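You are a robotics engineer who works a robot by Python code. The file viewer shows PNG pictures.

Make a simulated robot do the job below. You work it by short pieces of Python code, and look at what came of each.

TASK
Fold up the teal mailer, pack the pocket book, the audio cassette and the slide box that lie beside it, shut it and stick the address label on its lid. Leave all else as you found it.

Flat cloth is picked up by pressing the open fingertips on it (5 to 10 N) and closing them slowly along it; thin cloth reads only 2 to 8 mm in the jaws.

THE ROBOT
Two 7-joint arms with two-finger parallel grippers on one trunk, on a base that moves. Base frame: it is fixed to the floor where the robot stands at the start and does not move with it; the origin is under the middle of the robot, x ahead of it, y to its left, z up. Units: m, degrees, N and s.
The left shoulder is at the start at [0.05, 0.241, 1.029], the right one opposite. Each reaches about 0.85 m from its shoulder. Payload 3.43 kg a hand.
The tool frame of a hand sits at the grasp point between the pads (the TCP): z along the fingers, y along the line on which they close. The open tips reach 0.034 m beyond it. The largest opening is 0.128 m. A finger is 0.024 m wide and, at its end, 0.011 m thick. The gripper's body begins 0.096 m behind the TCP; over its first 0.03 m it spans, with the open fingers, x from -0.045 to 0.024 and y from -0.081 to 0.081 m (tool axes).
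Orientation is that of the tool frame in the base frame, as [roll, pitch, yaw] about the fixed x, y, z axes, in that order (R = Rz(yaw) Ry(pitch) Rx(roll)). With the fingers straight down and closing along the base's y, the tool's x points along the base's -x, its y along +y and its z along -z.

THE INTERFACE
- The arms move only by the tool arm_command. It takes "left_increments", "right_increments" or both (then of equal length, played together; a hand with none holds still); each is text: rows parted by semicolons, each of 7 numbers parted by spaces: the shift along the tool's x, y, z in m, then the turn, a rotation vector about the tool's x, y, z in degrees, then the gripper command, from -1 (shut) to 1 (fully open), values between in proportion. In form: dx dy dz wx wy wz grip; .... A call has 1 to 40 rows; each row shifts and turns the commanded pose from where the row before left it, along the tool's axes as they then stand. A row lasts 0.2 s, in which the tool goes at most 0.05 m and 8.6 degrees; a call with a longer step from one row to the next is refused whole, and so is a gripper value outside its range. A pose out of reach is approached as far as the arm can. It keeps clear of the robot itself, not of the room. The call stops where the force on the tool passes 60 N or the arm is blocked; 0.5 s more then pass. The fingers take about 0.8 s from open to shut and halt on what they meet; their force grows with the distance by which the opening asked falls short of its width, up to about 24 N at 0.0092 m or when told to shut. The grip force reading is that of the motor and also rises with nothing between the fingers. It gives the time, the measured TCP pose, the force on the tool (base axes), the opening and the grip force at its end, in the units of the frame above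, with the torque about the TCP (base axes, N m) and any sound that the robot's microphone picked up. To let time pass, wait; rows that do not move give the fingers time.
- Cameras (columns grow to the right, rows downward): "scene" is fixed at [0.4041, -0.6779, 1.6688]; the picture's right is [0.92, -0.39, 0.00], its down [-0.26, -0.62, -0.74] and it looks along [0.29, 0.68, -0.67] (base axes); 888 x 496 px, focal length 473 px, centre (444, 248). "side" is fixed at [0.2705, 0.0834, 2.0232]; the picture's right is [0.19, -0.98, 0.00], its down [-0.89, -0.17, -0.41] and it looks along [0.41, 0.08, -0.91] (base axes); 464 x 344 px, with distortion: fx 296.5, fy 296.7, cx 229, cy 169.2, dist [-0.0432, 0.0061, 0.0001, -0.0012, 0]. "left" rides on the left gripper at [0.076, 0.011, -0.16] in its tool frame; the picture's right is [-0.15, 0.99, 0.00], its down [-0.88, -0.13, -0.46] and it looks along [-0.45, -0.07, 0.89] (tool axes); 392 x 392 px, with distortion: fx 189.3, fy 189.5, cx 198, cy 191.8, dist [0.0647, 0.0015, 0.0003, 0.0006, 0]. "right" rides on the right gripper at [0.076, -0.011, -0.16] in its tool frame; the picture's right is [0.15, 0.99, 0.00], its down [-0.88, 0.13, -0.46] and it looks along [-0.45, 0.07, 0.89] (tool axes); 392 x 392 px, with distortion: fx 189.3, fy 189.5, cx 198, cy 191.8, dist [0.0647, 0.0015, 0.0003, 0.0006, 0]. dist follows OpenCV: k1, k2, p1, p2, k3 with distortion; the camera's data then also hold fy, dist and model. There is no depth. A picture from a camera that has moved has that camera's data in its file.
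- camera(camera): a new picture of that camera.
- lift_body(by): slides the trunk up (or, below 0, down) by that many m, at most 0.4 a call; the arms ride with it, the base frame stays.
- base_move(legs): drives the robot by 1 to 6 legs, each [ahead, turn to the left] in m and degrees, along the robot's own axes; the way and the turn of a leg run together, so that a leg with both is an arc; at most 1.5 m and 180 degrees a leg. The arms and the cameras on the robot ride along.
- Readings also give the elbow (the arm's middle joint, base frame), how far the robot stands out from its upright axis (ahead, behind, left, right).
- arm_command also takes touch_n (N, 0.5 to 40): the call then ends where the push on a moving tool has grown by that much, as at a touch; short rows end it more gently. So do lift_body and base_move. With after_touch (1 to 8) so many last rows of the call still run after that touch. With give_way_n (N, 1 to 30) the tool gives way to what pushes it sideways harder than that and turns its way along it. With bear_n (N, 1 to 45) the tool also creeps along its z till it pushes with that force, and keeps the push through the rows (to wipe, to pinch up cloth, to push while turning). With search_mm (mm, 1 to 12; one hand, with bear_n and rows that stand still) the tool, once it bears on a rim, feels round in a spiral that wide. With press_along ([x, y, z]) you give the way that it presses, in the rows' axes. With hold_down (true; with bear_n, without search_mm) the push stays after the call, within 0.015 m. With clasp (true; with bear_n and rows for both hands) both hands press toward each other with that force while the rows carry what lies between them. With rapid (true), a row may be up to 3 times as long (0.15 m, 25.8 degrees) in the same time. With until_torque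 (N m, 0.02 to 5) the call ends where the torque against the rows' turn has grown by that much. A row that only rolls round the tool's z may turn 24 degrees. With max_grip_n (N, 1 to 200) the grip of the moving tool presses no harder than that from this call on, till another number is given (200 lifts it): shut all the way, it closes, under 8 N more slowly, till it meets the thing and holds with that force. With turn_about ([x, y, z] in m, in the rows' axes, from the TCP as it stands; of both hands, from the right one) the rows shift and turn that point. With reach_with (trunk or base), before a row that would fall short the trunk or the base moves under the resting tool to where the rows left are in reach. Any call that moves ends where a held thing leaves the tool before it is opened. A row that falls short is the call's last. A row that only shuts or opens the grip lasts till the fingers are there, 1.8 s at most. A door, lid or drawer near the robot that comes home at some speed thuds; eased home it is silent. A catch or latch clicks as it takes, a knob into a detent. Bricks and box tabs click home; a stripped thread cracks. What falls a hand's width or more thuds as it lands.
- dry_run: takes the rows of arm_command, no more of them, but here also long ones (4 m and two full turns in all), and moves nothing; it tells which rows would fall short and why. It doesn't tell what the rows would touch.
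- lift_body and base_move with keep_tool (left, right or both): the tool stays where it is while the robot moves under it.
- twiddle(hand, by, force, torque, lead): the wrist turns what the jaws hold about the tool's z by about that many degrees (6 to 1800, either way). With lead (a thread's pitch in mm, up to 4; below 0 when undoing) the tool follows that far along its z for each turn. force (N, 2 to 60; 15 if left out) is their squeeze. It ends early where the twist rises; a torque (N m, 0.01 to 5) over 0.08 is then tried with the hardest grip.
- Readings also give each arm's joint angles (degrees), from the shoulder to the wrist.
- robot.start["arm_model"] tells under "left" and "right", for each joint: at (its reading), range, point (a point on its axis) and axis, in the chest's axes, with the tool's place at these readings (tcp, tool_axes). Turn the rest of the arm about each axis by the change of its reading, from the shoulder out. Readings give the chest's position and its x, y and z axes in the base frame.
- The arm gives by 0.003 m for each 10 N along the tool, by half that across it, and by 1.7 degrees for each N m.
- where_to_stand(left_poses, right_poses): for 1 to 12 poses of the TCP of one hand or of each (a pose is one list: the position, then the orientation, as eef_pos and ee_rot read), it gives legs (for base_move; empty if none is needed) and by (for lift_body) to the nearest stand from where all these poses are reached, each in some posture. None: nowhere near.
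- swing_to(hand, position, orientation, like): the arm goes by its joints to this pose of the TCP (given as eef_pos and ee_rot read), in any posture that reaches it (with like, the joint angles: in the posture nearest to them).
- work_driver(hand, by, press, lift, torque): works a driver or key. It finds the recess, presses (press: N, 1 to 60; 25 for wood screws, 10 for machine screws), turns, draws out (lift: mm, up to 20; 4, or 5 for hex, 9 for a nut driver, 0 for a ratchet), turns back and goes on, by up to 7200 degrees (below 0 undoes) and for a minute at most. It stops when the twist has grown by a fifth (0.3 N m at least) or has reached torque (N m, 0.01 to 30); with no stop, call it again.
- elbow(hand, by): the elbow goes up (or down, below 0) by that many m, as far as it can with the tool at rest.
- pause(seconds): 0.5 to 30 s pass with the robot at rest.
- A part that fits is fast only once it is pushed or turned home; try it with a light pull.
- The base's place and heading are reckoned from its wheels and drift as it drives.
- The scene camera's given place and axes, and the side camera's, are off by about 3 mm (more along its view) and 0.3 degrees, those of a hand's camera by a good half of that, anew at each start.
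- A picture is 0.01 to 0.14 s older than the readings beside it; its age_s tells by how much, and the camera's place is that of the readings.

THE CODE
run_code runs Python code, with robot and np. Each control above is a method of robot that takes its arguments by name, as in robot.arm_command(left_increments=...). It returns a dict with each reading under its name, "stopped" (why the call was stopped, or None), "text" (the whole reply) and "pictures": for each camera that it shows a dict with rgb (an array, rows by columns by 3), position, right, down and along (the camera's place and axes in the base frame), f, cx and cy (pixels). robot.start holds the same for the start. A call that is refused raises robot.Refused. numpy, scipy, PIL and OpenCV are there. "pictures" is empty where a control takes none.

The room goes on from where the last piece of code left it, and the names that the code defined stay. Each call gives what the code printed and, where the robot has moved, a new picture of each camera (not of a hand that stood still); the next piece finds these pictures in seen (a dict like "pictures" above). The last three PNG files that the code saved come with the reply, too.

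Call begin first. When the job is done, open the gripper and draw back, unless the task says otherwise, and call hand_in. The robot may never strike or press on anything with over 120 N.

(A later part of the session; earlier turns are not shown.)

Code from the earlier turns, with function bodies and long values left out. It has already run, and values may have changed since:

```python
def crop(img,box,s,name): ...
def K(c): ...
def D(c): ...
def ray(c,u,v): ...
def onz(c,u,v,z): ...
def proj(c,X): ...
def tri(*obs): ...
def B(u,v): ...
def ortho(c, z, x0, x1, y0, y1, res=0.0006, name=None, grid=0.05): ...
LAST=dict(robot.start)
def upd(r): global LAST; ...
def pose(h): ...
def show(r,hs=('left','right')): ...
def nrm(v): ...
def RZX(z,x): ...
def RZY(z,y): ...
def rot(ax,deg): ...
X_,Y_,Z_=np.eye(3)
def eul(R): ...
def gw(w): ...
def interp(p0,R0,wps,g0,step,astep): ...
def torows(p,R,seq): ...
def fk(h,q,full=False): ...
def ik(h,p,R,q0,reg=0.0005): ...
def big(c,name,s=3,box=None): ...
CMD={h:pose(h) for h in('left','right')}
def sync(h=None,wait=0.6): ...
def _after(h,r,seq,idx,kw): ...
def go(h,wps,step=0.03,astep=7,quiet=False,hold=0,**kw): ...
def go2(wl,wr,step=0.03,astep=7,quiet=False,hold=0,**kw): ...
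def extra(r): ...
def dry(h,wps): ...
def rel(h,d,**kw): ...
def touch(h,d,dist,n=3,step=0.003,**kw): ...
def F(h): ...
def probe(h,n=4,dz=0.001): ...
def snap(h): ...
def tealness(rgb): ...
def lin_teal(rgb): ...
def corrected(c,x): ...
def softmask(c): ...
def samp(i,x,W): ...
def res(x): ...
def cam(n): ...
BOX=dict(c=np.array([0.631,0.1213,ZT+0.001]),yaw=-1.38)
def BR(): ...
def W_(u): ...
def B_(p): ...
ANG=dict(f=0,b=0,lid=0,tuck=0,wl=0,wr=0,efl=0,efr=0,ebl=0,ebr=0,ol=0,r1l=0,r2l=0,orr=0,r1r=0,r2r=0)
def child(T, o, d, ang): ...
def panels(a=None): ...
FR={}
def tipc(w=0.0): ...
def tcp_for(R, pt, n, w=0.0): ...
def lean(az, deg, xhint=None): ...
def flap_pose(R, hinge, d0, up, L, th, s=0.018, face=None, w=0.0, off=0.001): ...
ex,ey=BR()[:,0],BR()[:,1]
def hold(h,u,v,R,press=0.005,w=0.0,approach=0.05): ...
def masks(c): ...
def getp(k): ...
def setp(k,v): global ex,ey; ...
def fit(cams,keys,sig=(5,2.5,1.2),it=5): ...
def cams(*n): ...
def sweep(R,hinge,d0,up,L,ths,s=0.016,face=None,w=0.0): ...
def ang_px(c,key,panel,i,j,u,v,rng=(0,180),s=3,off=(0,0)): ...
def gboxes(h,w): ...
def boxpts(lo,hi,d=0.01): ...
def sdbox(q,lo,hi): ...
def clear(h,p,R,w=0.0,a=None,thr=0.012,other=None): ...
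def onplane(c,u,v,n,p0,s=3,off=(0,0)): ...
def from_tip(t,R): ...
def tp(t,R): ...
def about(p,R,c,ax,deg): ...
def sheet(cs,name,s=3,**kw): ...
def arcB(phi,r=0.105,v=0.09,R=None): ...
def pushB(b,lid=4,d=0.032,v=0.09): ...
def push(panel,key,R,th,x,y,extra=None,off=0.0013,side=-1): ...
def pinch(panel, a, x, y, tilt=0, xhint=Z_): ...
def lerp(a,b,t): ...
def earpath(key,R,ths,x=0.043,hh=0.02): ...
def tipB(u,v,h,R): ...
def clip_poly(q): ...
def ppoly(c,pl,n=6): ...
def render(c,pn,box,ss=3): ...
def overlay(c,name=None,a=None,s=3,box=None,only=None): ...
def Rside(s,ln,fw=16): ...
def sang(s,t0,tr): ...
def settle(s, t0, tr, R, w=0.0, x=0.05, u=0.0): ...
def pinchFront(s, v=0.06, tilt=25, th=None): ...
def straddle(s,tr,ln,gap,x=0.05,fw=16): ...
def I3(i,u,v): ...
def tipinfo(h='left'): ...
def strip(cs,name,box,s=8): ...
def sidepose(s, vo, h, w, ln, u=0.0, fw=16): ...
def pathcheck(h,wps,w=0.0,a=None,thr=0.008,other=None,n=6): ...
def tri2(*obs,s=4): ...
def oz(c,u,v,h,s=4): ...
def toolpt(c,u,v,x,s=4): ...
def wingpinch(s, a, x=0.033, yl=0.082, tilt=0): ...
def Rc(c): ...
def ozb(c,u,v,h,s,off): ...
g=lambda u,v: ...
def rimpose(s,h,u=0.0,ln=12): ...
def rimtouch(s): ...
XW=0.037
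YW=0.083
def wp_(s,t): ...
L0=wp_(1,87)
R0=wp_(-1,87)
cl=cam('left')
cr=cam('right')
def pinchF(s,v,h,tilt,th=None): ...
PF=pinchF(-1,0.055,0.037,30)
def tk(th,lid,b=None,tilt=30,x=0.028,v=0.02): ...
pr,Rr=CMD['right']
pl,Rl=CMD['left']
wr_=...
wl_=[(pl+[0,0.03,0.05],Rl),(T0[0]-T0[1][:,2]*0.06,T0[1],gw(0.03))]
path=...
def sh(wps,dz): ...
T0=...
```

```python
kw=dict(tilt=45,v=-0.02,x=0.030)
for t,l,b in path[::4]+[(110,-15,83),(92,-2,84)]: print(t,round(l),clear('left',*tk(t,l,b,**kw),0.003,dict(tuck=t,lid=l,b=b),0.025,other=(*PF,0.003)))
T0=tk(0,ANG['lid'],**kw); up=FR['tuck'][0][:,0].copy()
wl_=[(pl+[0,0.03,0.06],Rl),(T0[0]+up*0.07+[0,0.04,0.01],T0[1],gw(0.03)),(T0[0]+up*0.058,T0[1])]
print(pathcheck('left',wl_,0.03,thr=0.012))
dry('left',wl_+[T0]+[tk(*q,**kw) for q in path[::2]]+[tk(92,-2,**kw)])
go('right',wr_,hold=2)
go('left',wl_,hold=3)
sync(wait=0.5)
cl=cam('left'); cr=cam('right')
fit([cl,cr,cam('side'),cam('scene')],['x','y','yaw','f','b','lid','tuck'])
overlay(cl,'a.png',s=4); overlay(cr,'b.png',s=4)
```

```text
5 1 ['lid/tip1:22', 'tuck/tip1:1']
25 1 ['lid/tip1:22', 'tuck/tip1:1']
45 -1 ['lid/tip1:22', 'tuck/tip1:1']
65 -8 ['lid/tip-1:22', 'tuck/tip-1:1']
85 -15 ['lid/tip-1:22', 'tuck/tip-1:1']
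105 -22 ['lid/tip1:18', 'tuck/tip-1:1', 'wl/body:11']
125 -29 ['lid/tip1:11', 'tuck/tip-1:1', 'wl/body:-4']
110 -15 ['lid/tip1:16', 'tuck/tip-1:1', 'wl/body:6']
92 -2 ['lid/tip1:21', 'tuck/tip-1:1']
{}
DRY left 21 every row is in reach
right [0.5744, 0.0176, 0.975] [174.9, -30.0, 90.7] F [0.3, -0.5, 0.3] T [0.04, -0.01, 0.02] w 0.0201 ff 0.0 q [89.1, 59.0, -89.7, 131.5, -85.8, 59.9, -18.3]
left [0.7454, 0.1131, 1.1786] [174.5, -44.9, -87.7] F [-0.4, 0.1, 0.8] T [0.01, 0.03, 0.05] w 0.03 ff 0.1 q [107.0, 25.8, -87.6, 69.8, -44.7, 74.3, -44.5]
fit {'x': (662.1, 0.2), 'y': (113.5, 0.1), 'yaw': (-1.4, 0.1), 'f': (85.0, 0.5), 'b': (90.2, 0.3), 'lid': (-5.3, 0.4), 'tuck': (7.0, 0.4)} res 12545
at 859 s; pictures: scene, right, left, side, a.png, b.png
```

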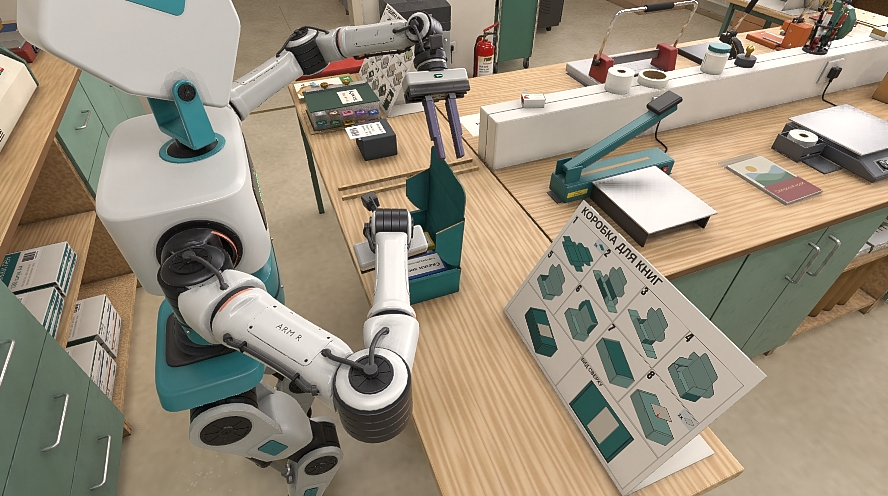

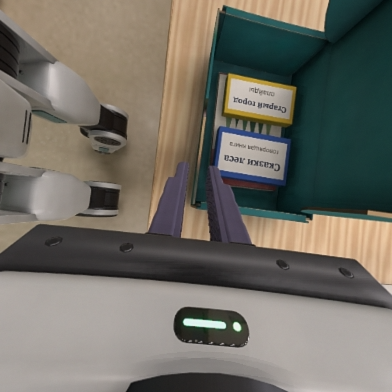

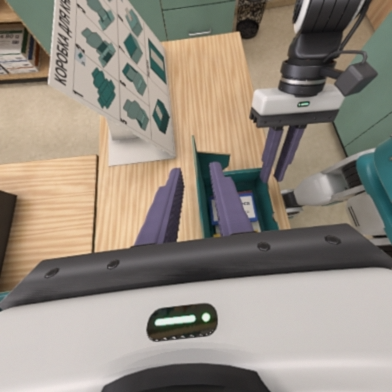

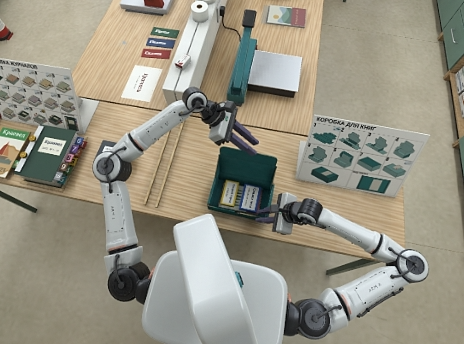

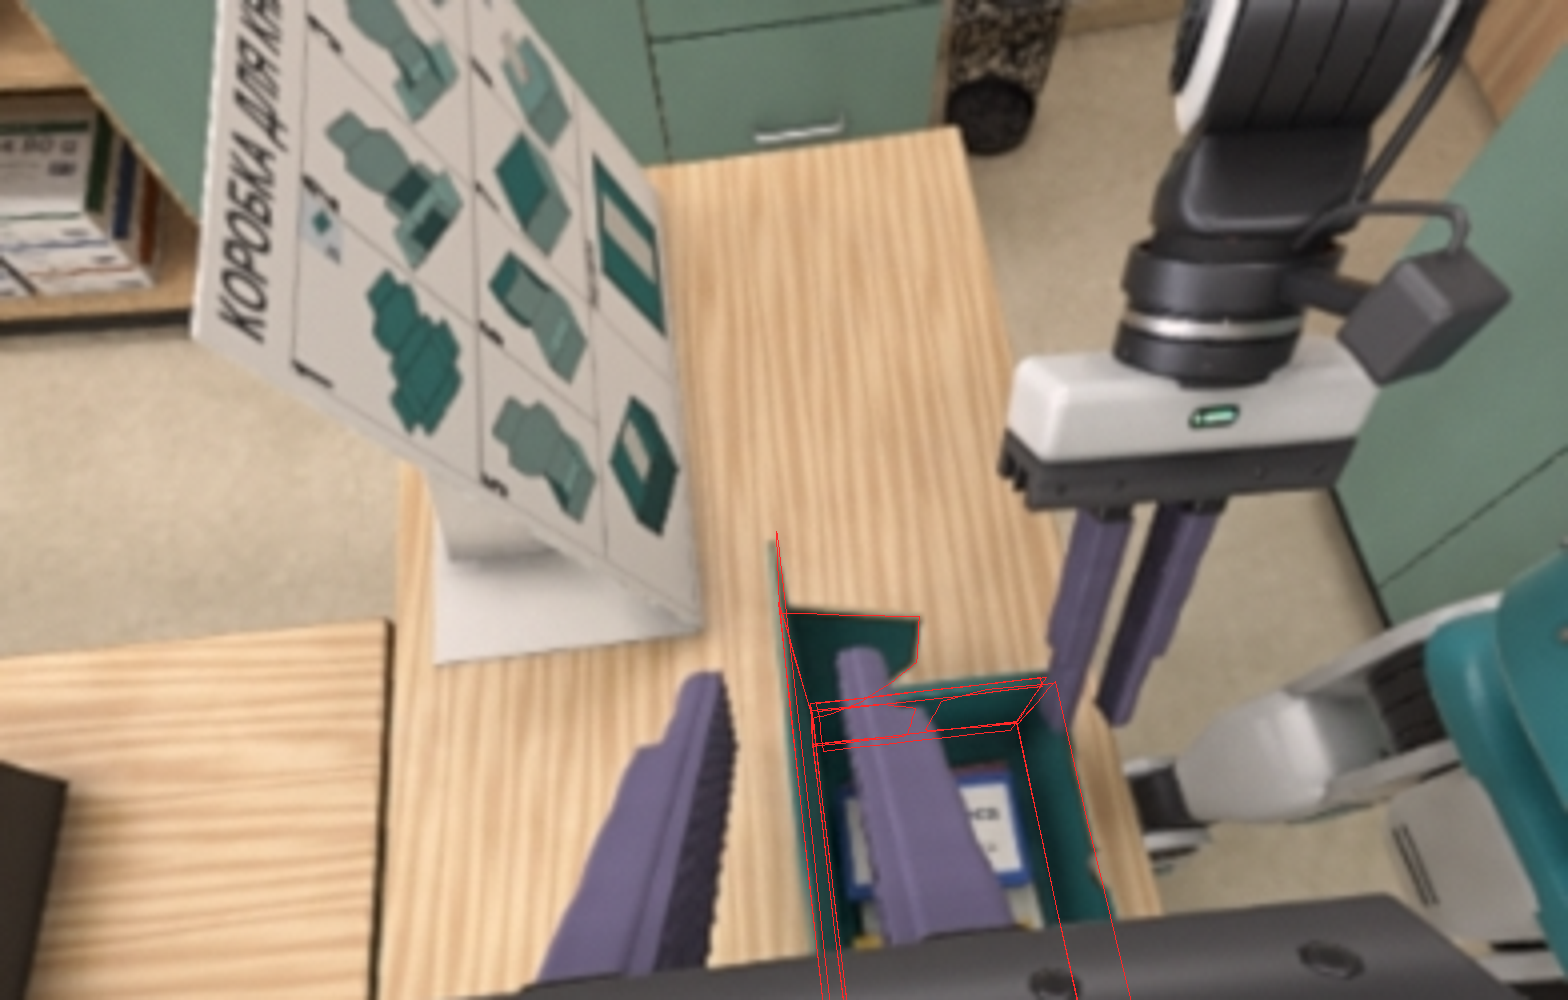

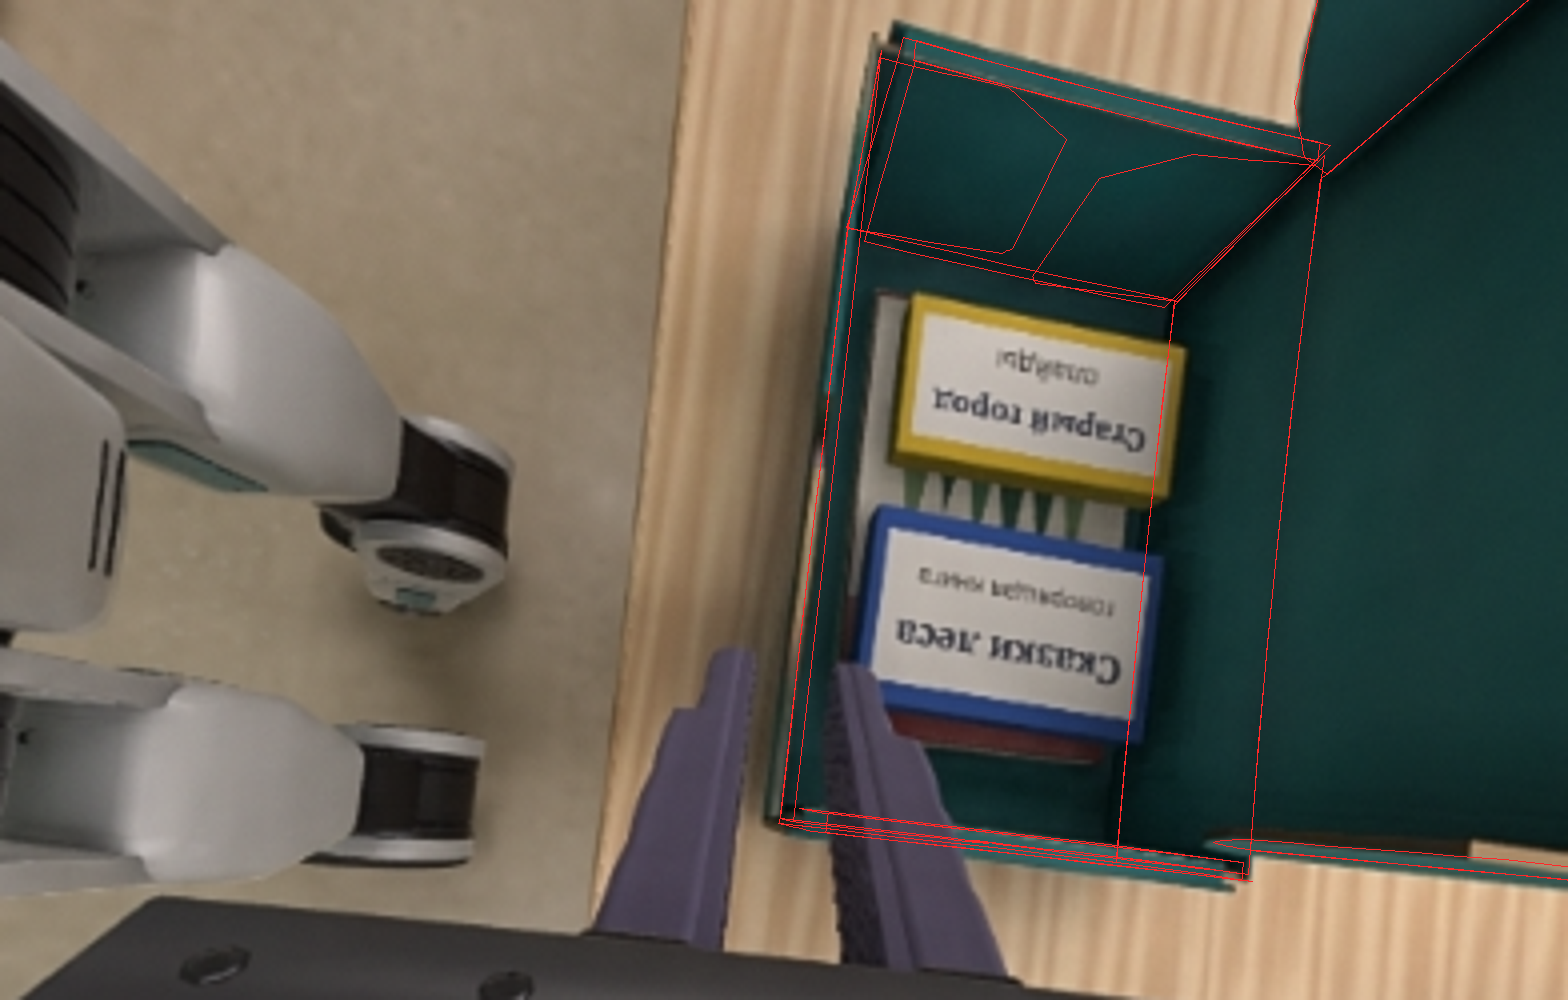

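```python
ANG.update(f=86,b=85.5,lid=0.9,tuck=0); BOX['c'][0]=0.657
fit([cr,cam('side'),cam('scene')],['x','y','yaw','f','b','lid'])
overlay(cl,'a.png',s=6,box=(130,110,330,250)); overlay(cr,'b.png',s=4)
PF=pinchF(-1,0.055,0.037,30)
for v,tilt in[(-0.04,45),(-0.055,45),(-0.04,40)]:
    kw=dict(tilt=tilt,v=v,x=0.030)
    for t,l,b in [(0,1,85),(60,-6,83),(125,-29,83),(110,-15,83),(92,-2,84)]: print(v,tilt,t,round(l),clear('left',*tk(t,l,b,**kw),0.003,dict(tuck=t,lid=l,b=b),0.025,other=(*PF,0.003)))
```

```text
fit {'x': (661.7, 0.2), 'y': (113.7, 0.1), 'yaw': (-1.9, 0.1), 'f': (83.4, 0.8), 'b': (88.2, 0.4), 'lid': (-0.9, 0.5)} res 1973
-0.04 45 0 1 ['lid/tip-1:22', 'tuck/tip-1:1']
-0.04 45 60 -6 ['lid/tip-1:22', 'tuck/tip-1:1']
-0.04 45 125 -29 ['lid/tip1:11', 'tuck/tip-1:1', 'wl/body:9']
-0.04 45 110 -15 ['lid/tip1:16', 'tuck/tip-1:1', 'wl/body:17']
-0.04 45 92 -2 ['lid/tip1:21', 'tuck/tip-1:1']
-0.055 45 0 1 ['lid/tip-1:22', 'tuck/fin-1:1']
-0.055 45 60 -6 ['lid/tip-1:22', 'tuck/tip-1:1']
-0.055 45 125 -29 ['lid/tip1:11', 'tuck/tip-1:1', 'wl/body:19']
-0.055 45 110 -15 ['lid/tip1:16', 'tuck/tip-1:1']
-0.055 45 92 -2 ['lid/tip1:21', 'tuck/tip-1:1']
-0.04 40 0 1 ['lid/tip-1:22', 'tuck/tip-1:1']
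-0.04 40 60 -6 ['lid/tip1:22', 'tuck/tip-1:1']
-0.04 40 125 -29 ['lid/tip1:11', 'tuck/tip-1:1', 'wl/body:21']
-0.04 40 110 -15 ['lid/tip1:17', 'tuck/tip-1:1']
-0.04 40 92 -2 ['lid/tip1:22', 'tuck/tip-1:1']
at 859 s; pictures: a.png, b.png
```

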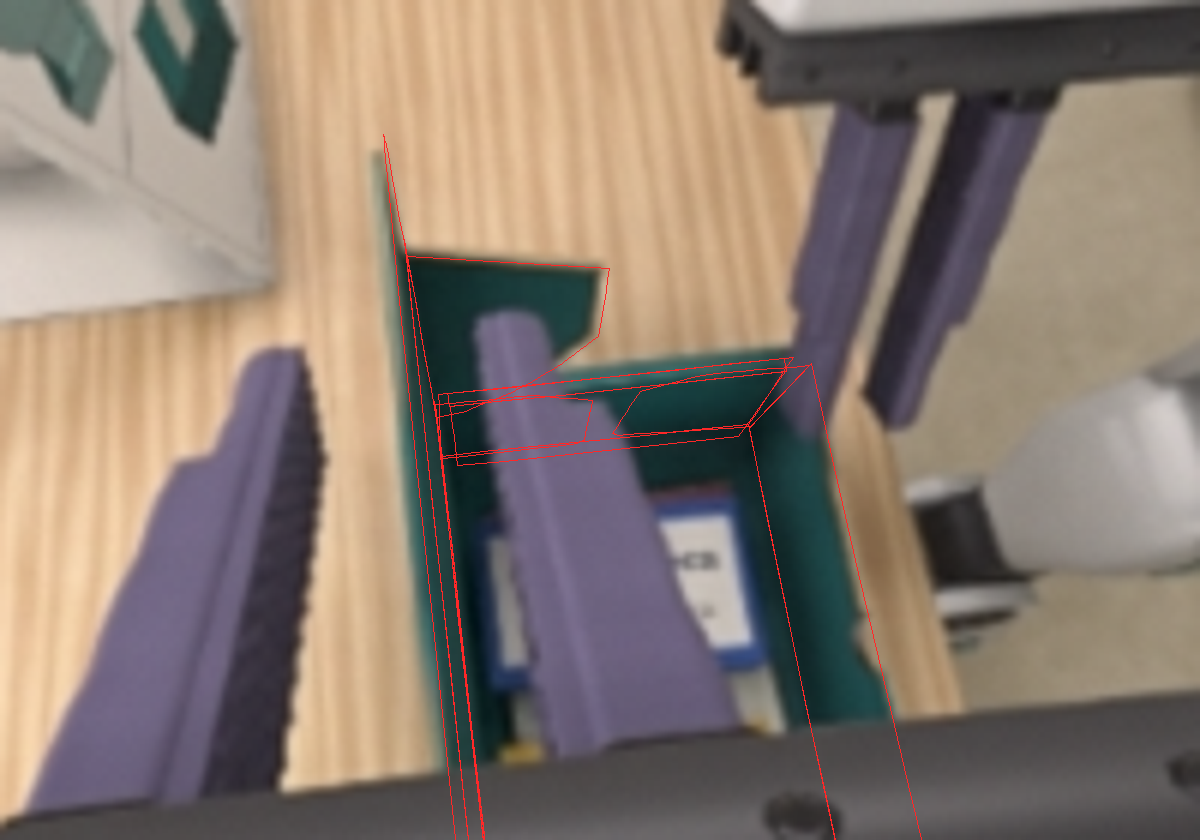

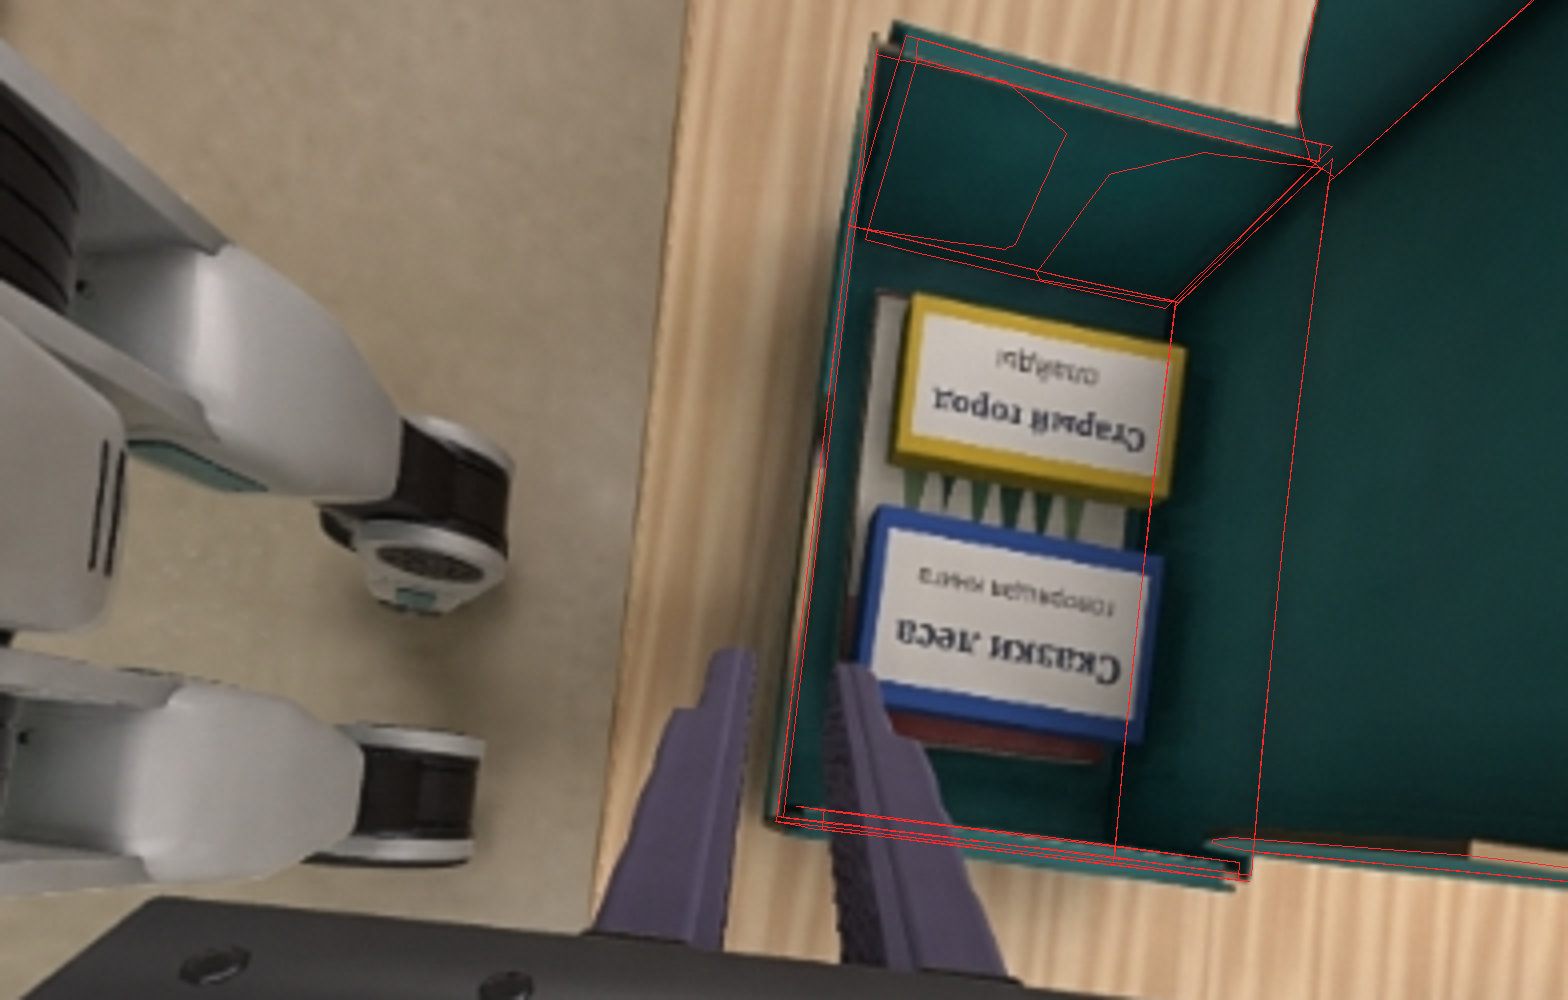

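```python
ANG.update(f=85,b=87,lid=0,tuck=0); BOX['c'][0]=0.660; BOX['yaw']=-1.7
kw=dict(tilt=45,v=-0.05,x=0.030)
PF=pinchF(-1,0.055,0.037,30)
go('right',[(PF[0]-PF[1][:,2]*0.05,PF[1],gw(0.016))],hold=2,quiet=True)
go('right',[PF],step=0.008,hold=2); go('right',[(*PF,gw(0.007))],hold=2,quiet=True); go('right',[(*PF,-1)],hold=3)
T0=tk(0,0,**kw); up=FR['tuck'][0][:,0].copy()
path=[(t,-29*np.clip((t-40)/85,0,1),87-4*np.clip((t-20)/60,0,1)) for t in range(5,126,5)]
w=[(T0[0]+up*0.058,T0[1]),T0]
dry('left',w+[tk(*q,**kw) for q in path[::2]]+[tk(92,-2,**kw)])
go('left',w[:1],hold=1,quiet=True); go('left',w[1:],step=0.01,hold=2)
go('left',[(*T0,gw(0.008))],hold=2,quiet=True); go('left',[(*T0,-1)],hold=3)
```

```text
right [0.5823, 0.0425, 0.928] [174.5, -29.9, 91.0] F [0.4, 0.3, 0.2] T [0.01, -0.02, -0.04] w 0.0159 ff 0.0 q [83.1, 52.8, -93.4, 128.5, -96.4, 55.4, -14.3]
right [0.5821, 0.0425, 0.9278] [174.5, -29.9, 91.0] F [1.4, -0.5, 0.0] T [-0.04, -0.01, 0.0] w 0.0026 ff 23.9 q [83.0, 52.9, -93.4, 128.6, -96.5, 55.4, -14.3]
DRY left 16 every row is in reach
left [0.7447, 0.085, 1.1205] [175.8, -45.4, -88.6] F [-0.6, 0.5, 0.6] T [-0.01, 0.0, 0.04] w 0.03 ff 0.0 q [101.3, 24.9, -88.9, 74.5, -48.8, 66.0, -44.6]
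left [0.7445, 0.085, 1.1206] [175.7, -45.3, -88.6] F [0.1, 0.5, 0.1] T [-0.01, 0.08, -0.12] w 0.0022 ff 23.7 q [101.3, 24.8, -88.9, 74.3, -48.7, 66.2, -44.7]
at 871 s; pictures: scene, right, left, side
```

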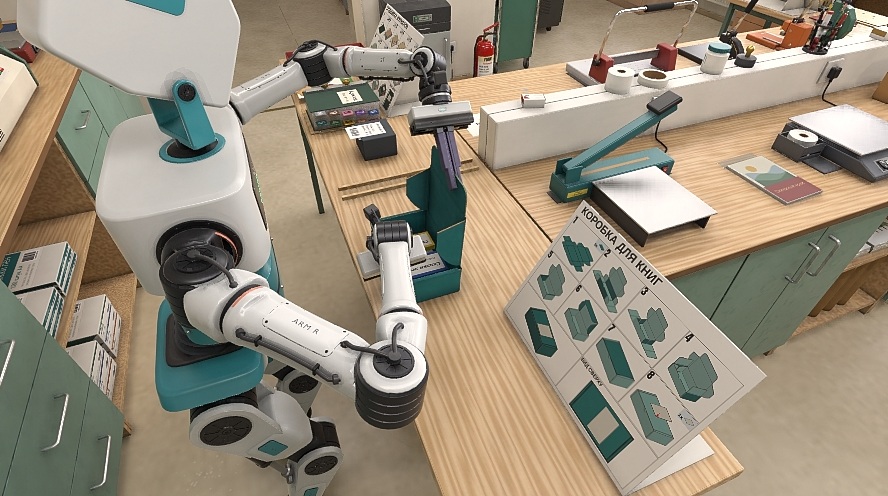

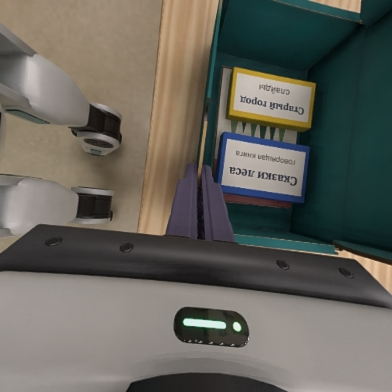

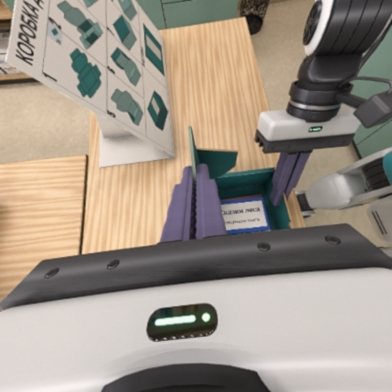

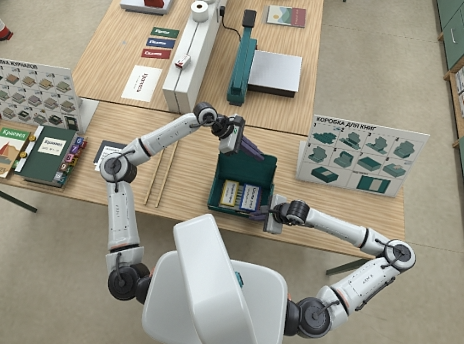

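```python
r=go('left',[tk(*q,**kw) for q in path[:14]],hold=2); show(r,('right',))
t,l,b=path[13]; a=dict(tuck=t,lid=l,b=b)
overlay(cam('scene'),'a.png',a=a); overlay(cam('left'),'b.png',a=a,s=3)
```

```text
left [0.7309, 0.086, 1.0925] [-117.7, -25.3, -130.8] F [-3.1, 0.9, 0.2] T [0.22, 0.28, -0.16] w 0.0023 ff 23.8 q [101.0, 40.3, -100.7, 117.9, -132.7, 28.4, -7.0]
right [0.5826, 0.0425, 0.9281] [174.4, -29.8, 91.0] F [1.8, -0.6, -0.2] T [-0.07, 0.0, -0.04] w 0.0026 ff 23.5 q [83.1, 52.8, -93.4, 128.5, -96.4, 55.5, -14.2]
at 874 s; pictures: scene, left, side, a.png, b.png
```

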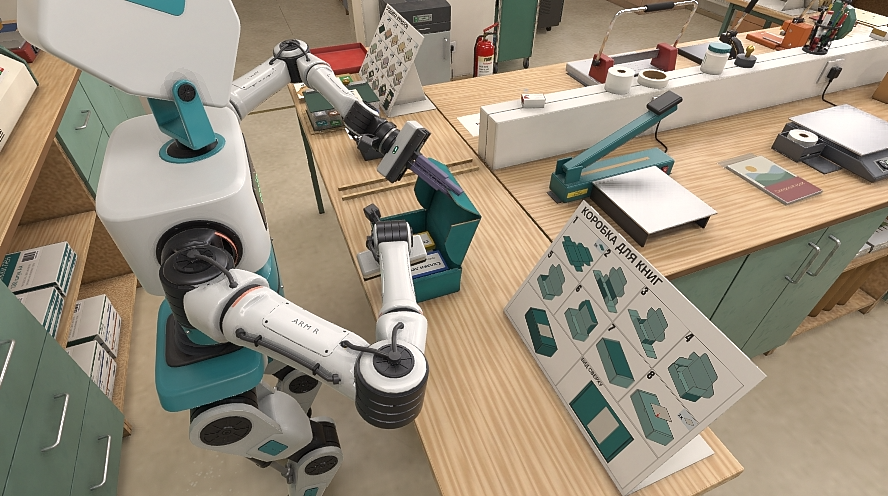

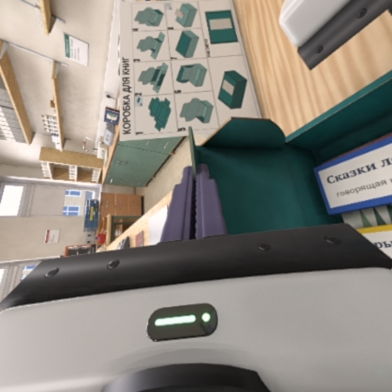

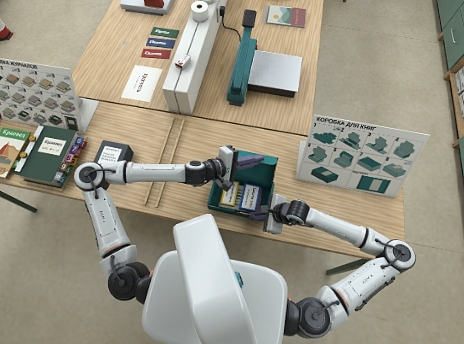

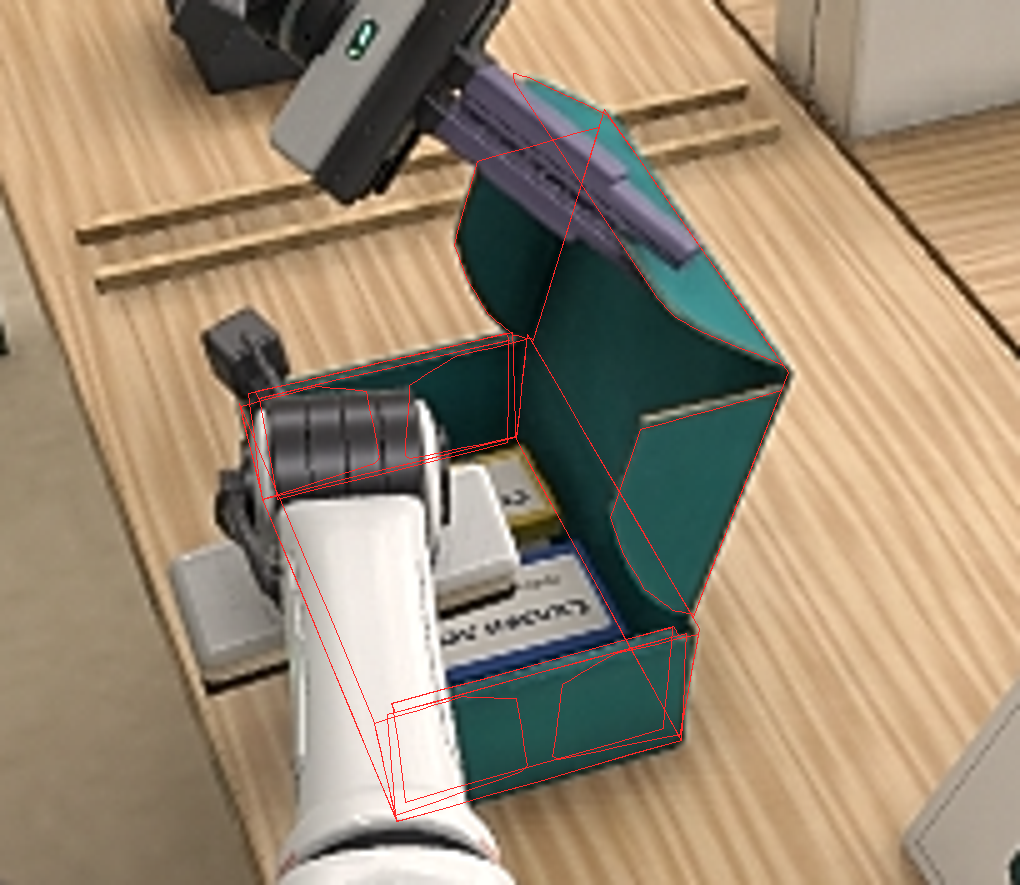

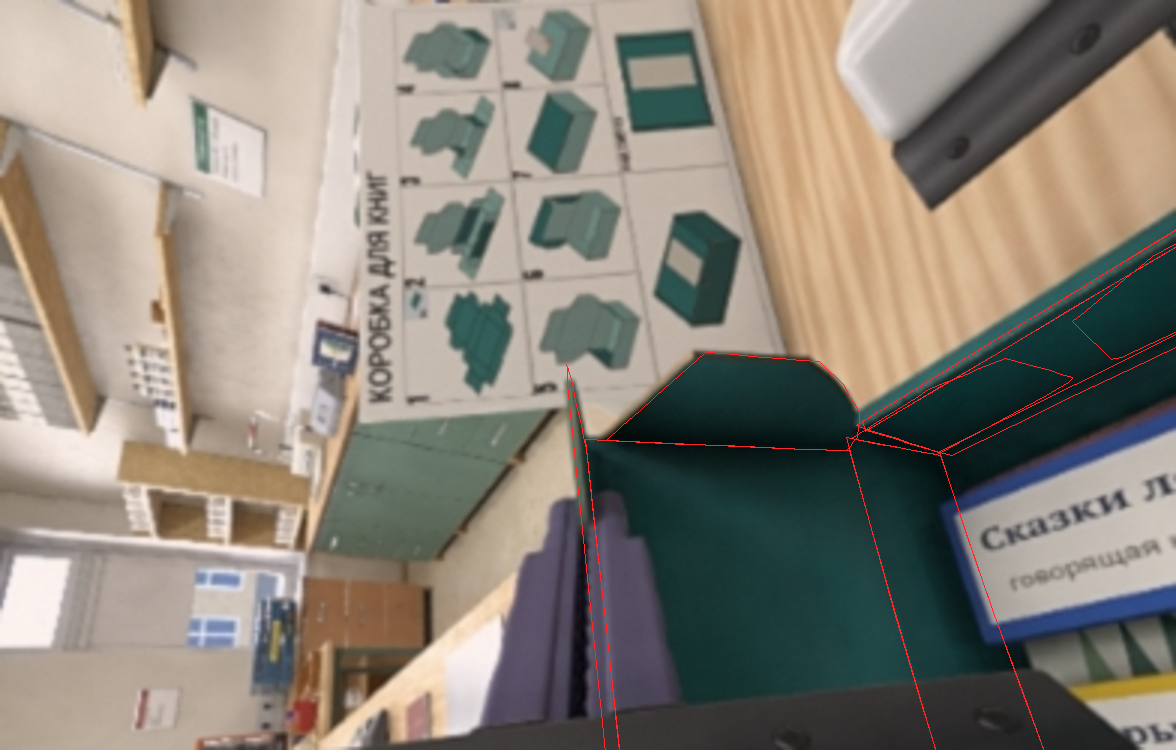

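```python
r=go('left',[tk(*q,**kw) for q in path[14:]]+[tk(126.5,-29.5,83,**kw)],hold=16); show(r,('right',))
c1=cam('scene')
back=[(126.5-32.5*t,-29.5+29.5*t,83+4*t) for t in np.linspace(0.125,1,8)]
r=go('left',[tk(*q,**kw) for q in back],hold=2); show(r,('right',))
ANG.update(tuck=94,lid=0,b=87)
p,R=CMD['left']
go('left',[(p,R,gw(0.03))],hold=4,quiet=True)
d=FR['tuck'][0][:,0].copy()
go('left',[(p+d*0.06+[0,0.02,0],R)],step=0.015,hold=2,quiet=True)
cl=cam('left'); cr=cam('right'); cs=cam('scene')
fit([cr,cam('side'),cs],['b','lid','tuck'])
overlay(c1,'a.png',a=dict(tuck=126.5,lid=-29.5,b=83)); overlay(cl,'b.png',s=4); overlay(cs,'c.png')
```

```text
left [0.7614, 0.0838, 1.0369] [-90.5, -0.4, -137.3] F [-6.6, 0.7, -0.4] T [0.15, 0.34, -0.3] w 0.0023 ff 24.0 q [33.3, 28.6, -49.3, 111.7, -162.0, 21.6, -63.6]
right [0.5853, 0.0424, 0.9263] [174.0, -29.8, 91.0] F [6.7, -1.3, -0.3] T [0.0, -0.01, -0.19] w 0.0026 ff 24.4 q [83.2, 52.8, -93.4, 128.4, -97.0, 55.4, -14.0]
left [0.688, 0.0896, 1.0656] [-89.3, 0.7, -136.6] F [0.9, 2.3, 0.0] T [0.15, 0.06, -0.17] w 0.0022 ff 23.7 q [16.6, 22.4, -37.7, 128.8, -161.1, 34.0, -78.3]
right [0.5809, 0.0426, 0.9269] [174.3, -29.7, 91.4] F [-1.0, -1.5, -0.8] T [0.05, -0.05, -0.04] w 0.0026 ff 23.8 q [83.0, 53.0, -93.5, 128.7, -96.7, 55.3, -14.5]
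fit {'b': (87.8, 0.7), 'lid': (-13.7, 1.0), 'tuck': (95.5, 1.8)} res 2305
at 885 s; pictures: scene, left, side, a.png, b.png, c.png
```

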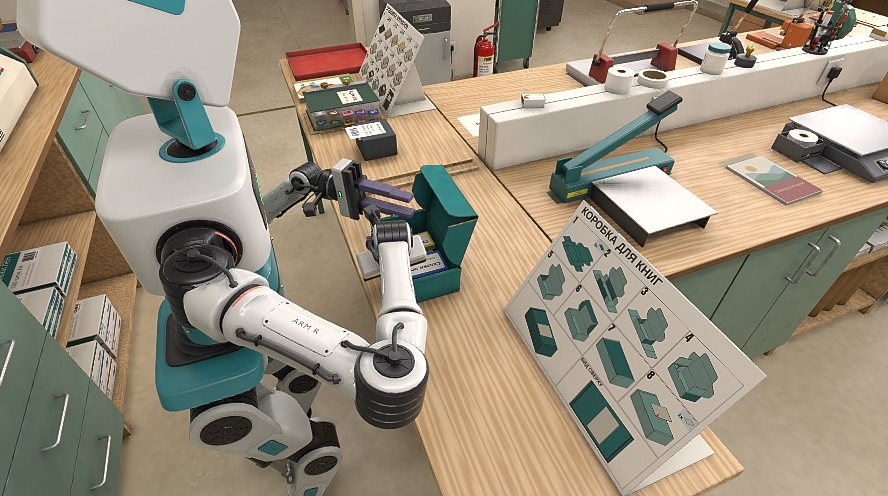

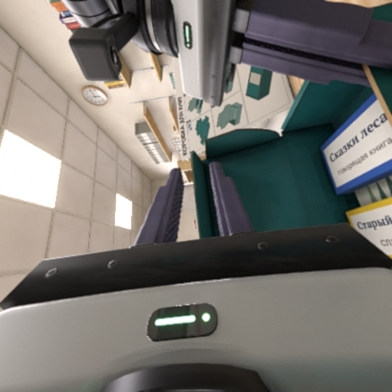

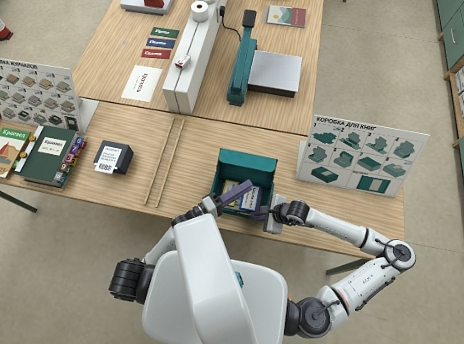

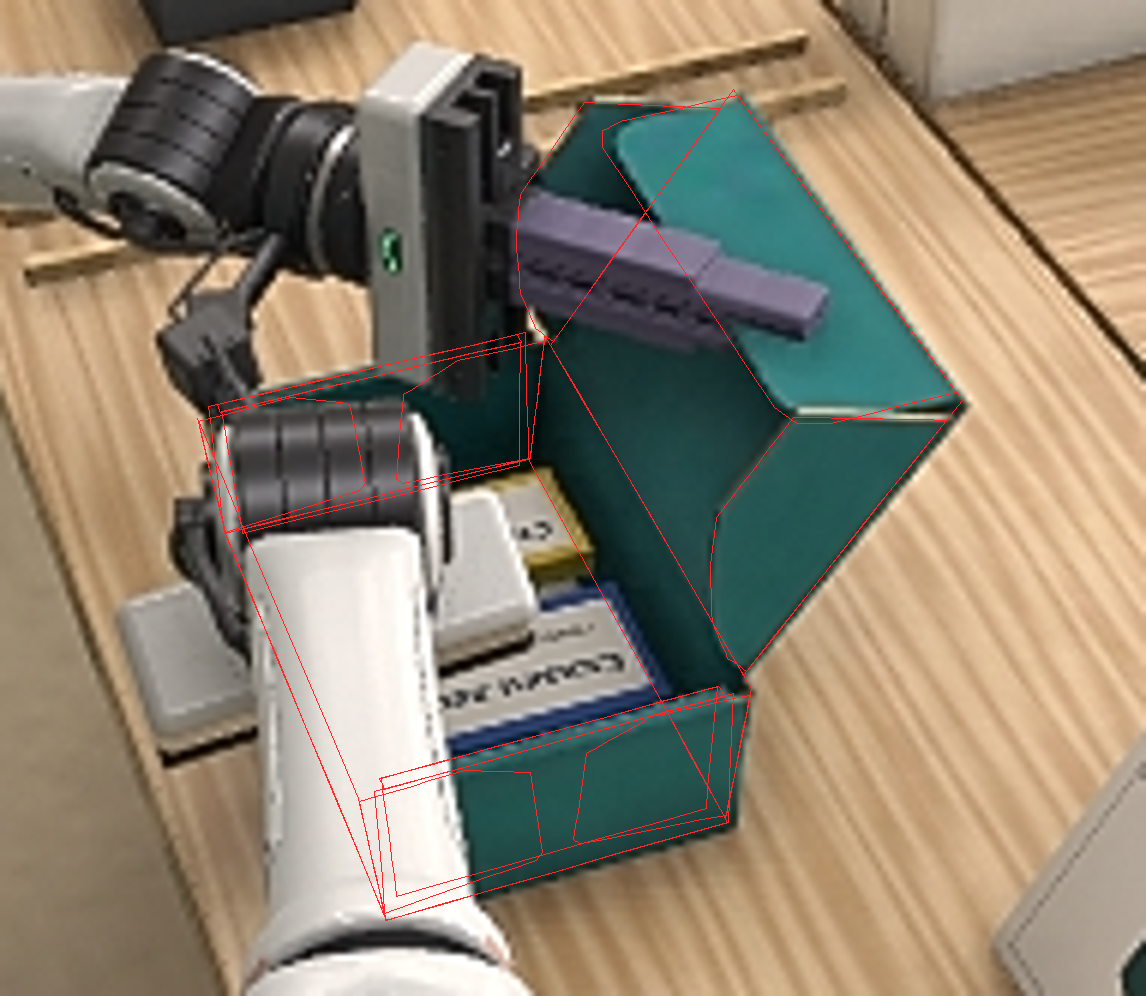

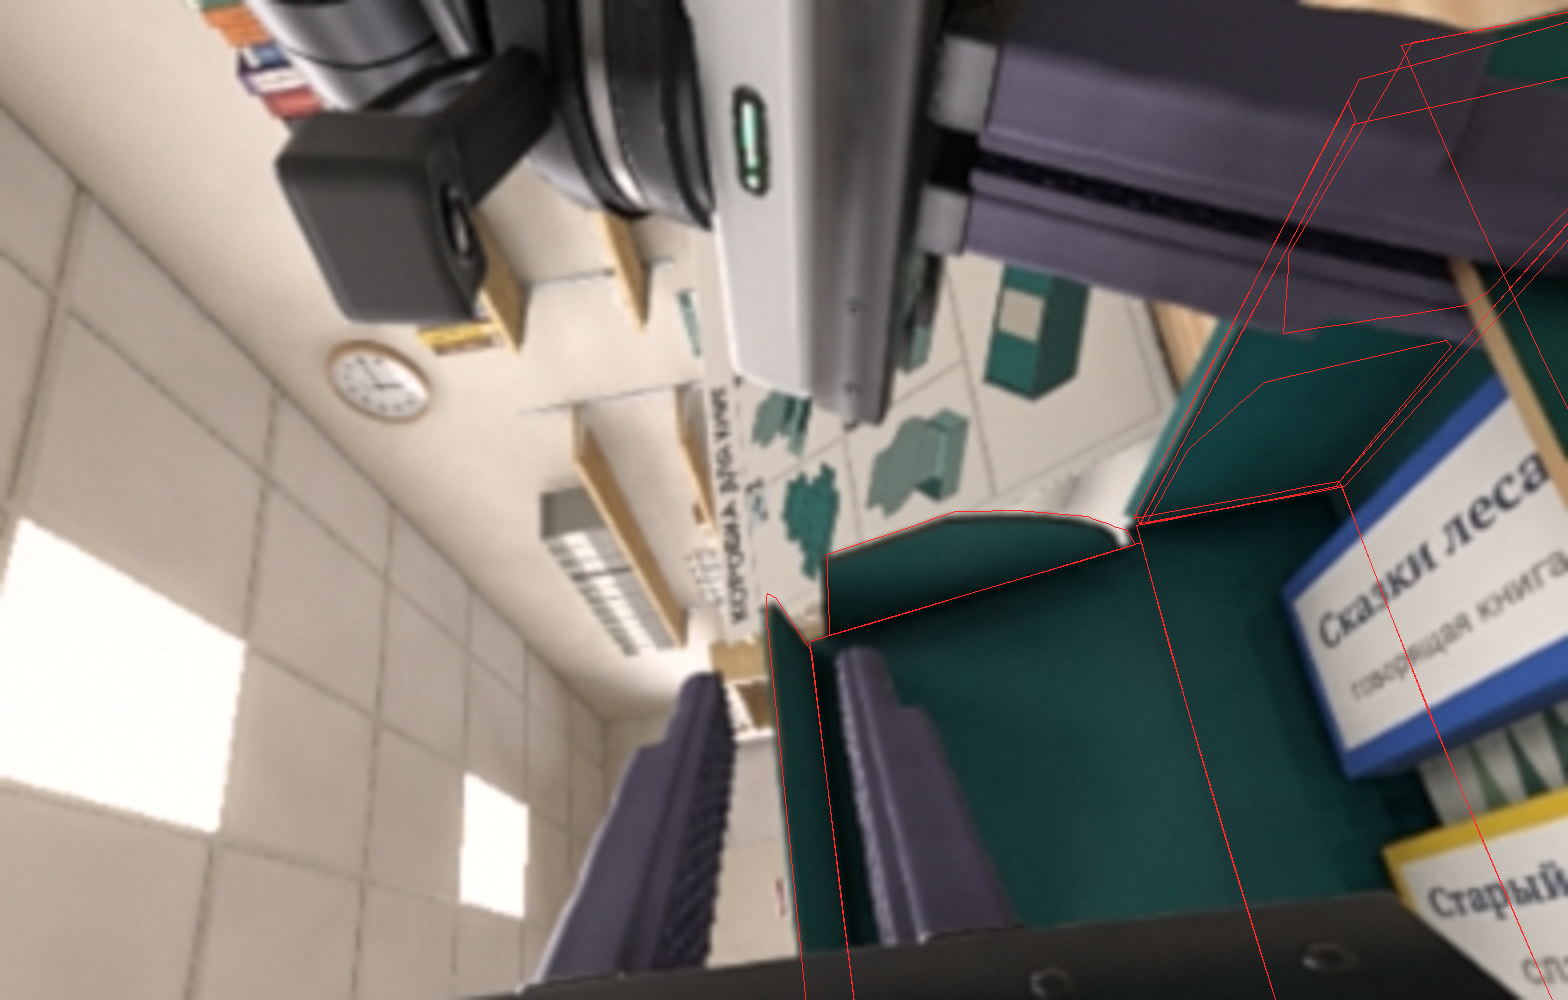

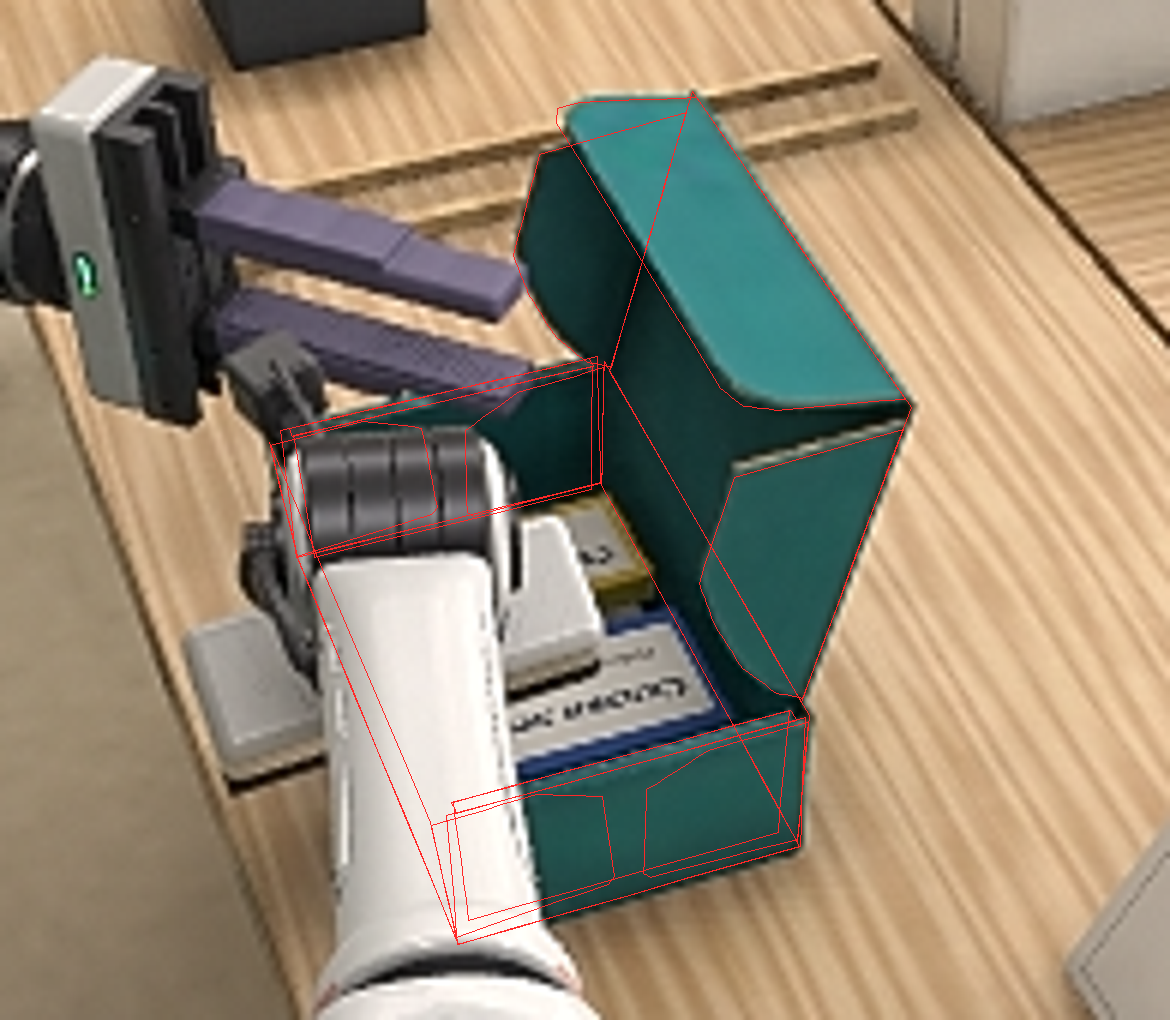

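```python
print(LAST['left_elbow'],LAST['right_elbow'])
sync('left',wait=0.5)
ev=BR()[:,1]; eu=BR()[:,0]
RL=RZX(-(Z_*np.cos(np.radians(42))+ev*np.sin(np.radians(42))),-ev)
RR=RZX(nrm(0.26*eu+0.72*ev-0.64*Z_),ev)
def corner(R,n):
    c=np.array([[a,b,0.034] for a in(-0.012,0.012) for b in(-0.011,0.011)]); return c[np.argmin((c@R.T)@n)]
cL=corner(RL,nrm(eu+Z_)); cR=corner(RR,nrm(-eu+0.3*Z_)); print(cL,cR)
def bb(l): return 88+3*np.clip((l+14)/25,0,1)
def lidpush(l,r=0.118,v=0.025,off=0.0014):
    panels(dict(lid=l,b=bb(l))); Rl,tl=FR['lid']; return tl+Rl[:,0]*r+ev*v-Rl[:,2]*off-RL@cL,RL
def flappush(l,th,x=0.04,v=-0.035,off=0.0014):
    panels(dict(lid=l,b=bb(l),tuck=th)); Rl,tl=FR['tuck']; return tl+Rl[:,0]*x+ev*v-Rl[:,2]*off-RR@cR,RR
S0=(lidpush(0)[0]+eu*0.056,RL)
p,R=CMD['left']
wl_=[(p+[0.0,0.08,0.05],rot(ey,20)@R),(tipB(-0.01,0.12,0.29,RL)[0],RL,-1),(S0[0]+Z_*0.06,RL),S0]
print(pathcheck('left',wl_,0.03,thr=0.02,other=(*CMD['right'],0.003)))
dry('left',wl_+[lidpush(l) for l in range(0,91,15)])
for l in (0,20,45,58,67,89):
    a=dict(lid=l,b=bb(l),tuck=107 if 50<l<70 else 95)
    print(l,clear('left',*lidpush(l),0,a,0.012,other=(*flappush(max(min(l,67),58),107),0)), clear('right',*flappush(l,107),0,a,0.012) if 50<l<70 else '')
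```

```text
[0.2758, 0.4311, 0.8814] [0.4697, -0.3612, 1.1587]
[-0.012  0.011  0.034] [-0.012  0.011  0.034]
{'lid/tip1': 3.0, 'tuck/tip1': 3.0}
DRY left 14 left hand would fall short: row 1, 2, 3, 4 (row 1: joint 4 at its end (1 is at the shoulder); short by 0.073 m and 15.0 degrees; another posture of the arm reaches the last pose; with reach_with the robot looks for a place from which the rows are in reach)
0 ['lid/tip1:1', 'tuck/tip1:1'] 
20 ['lid/tip1:2', 'tuck/tip1:8'] 
45 ['lid/tip1:3'] 
58 ['lid/tip1:3'] ['tuck/tip1:1']
67 ['lid/tip1:2'] ['f/tip-1:8', 'tuck/tip1:1']
89 ['lid/tip-1:1']
at 885 s; pictures: scene, side
```

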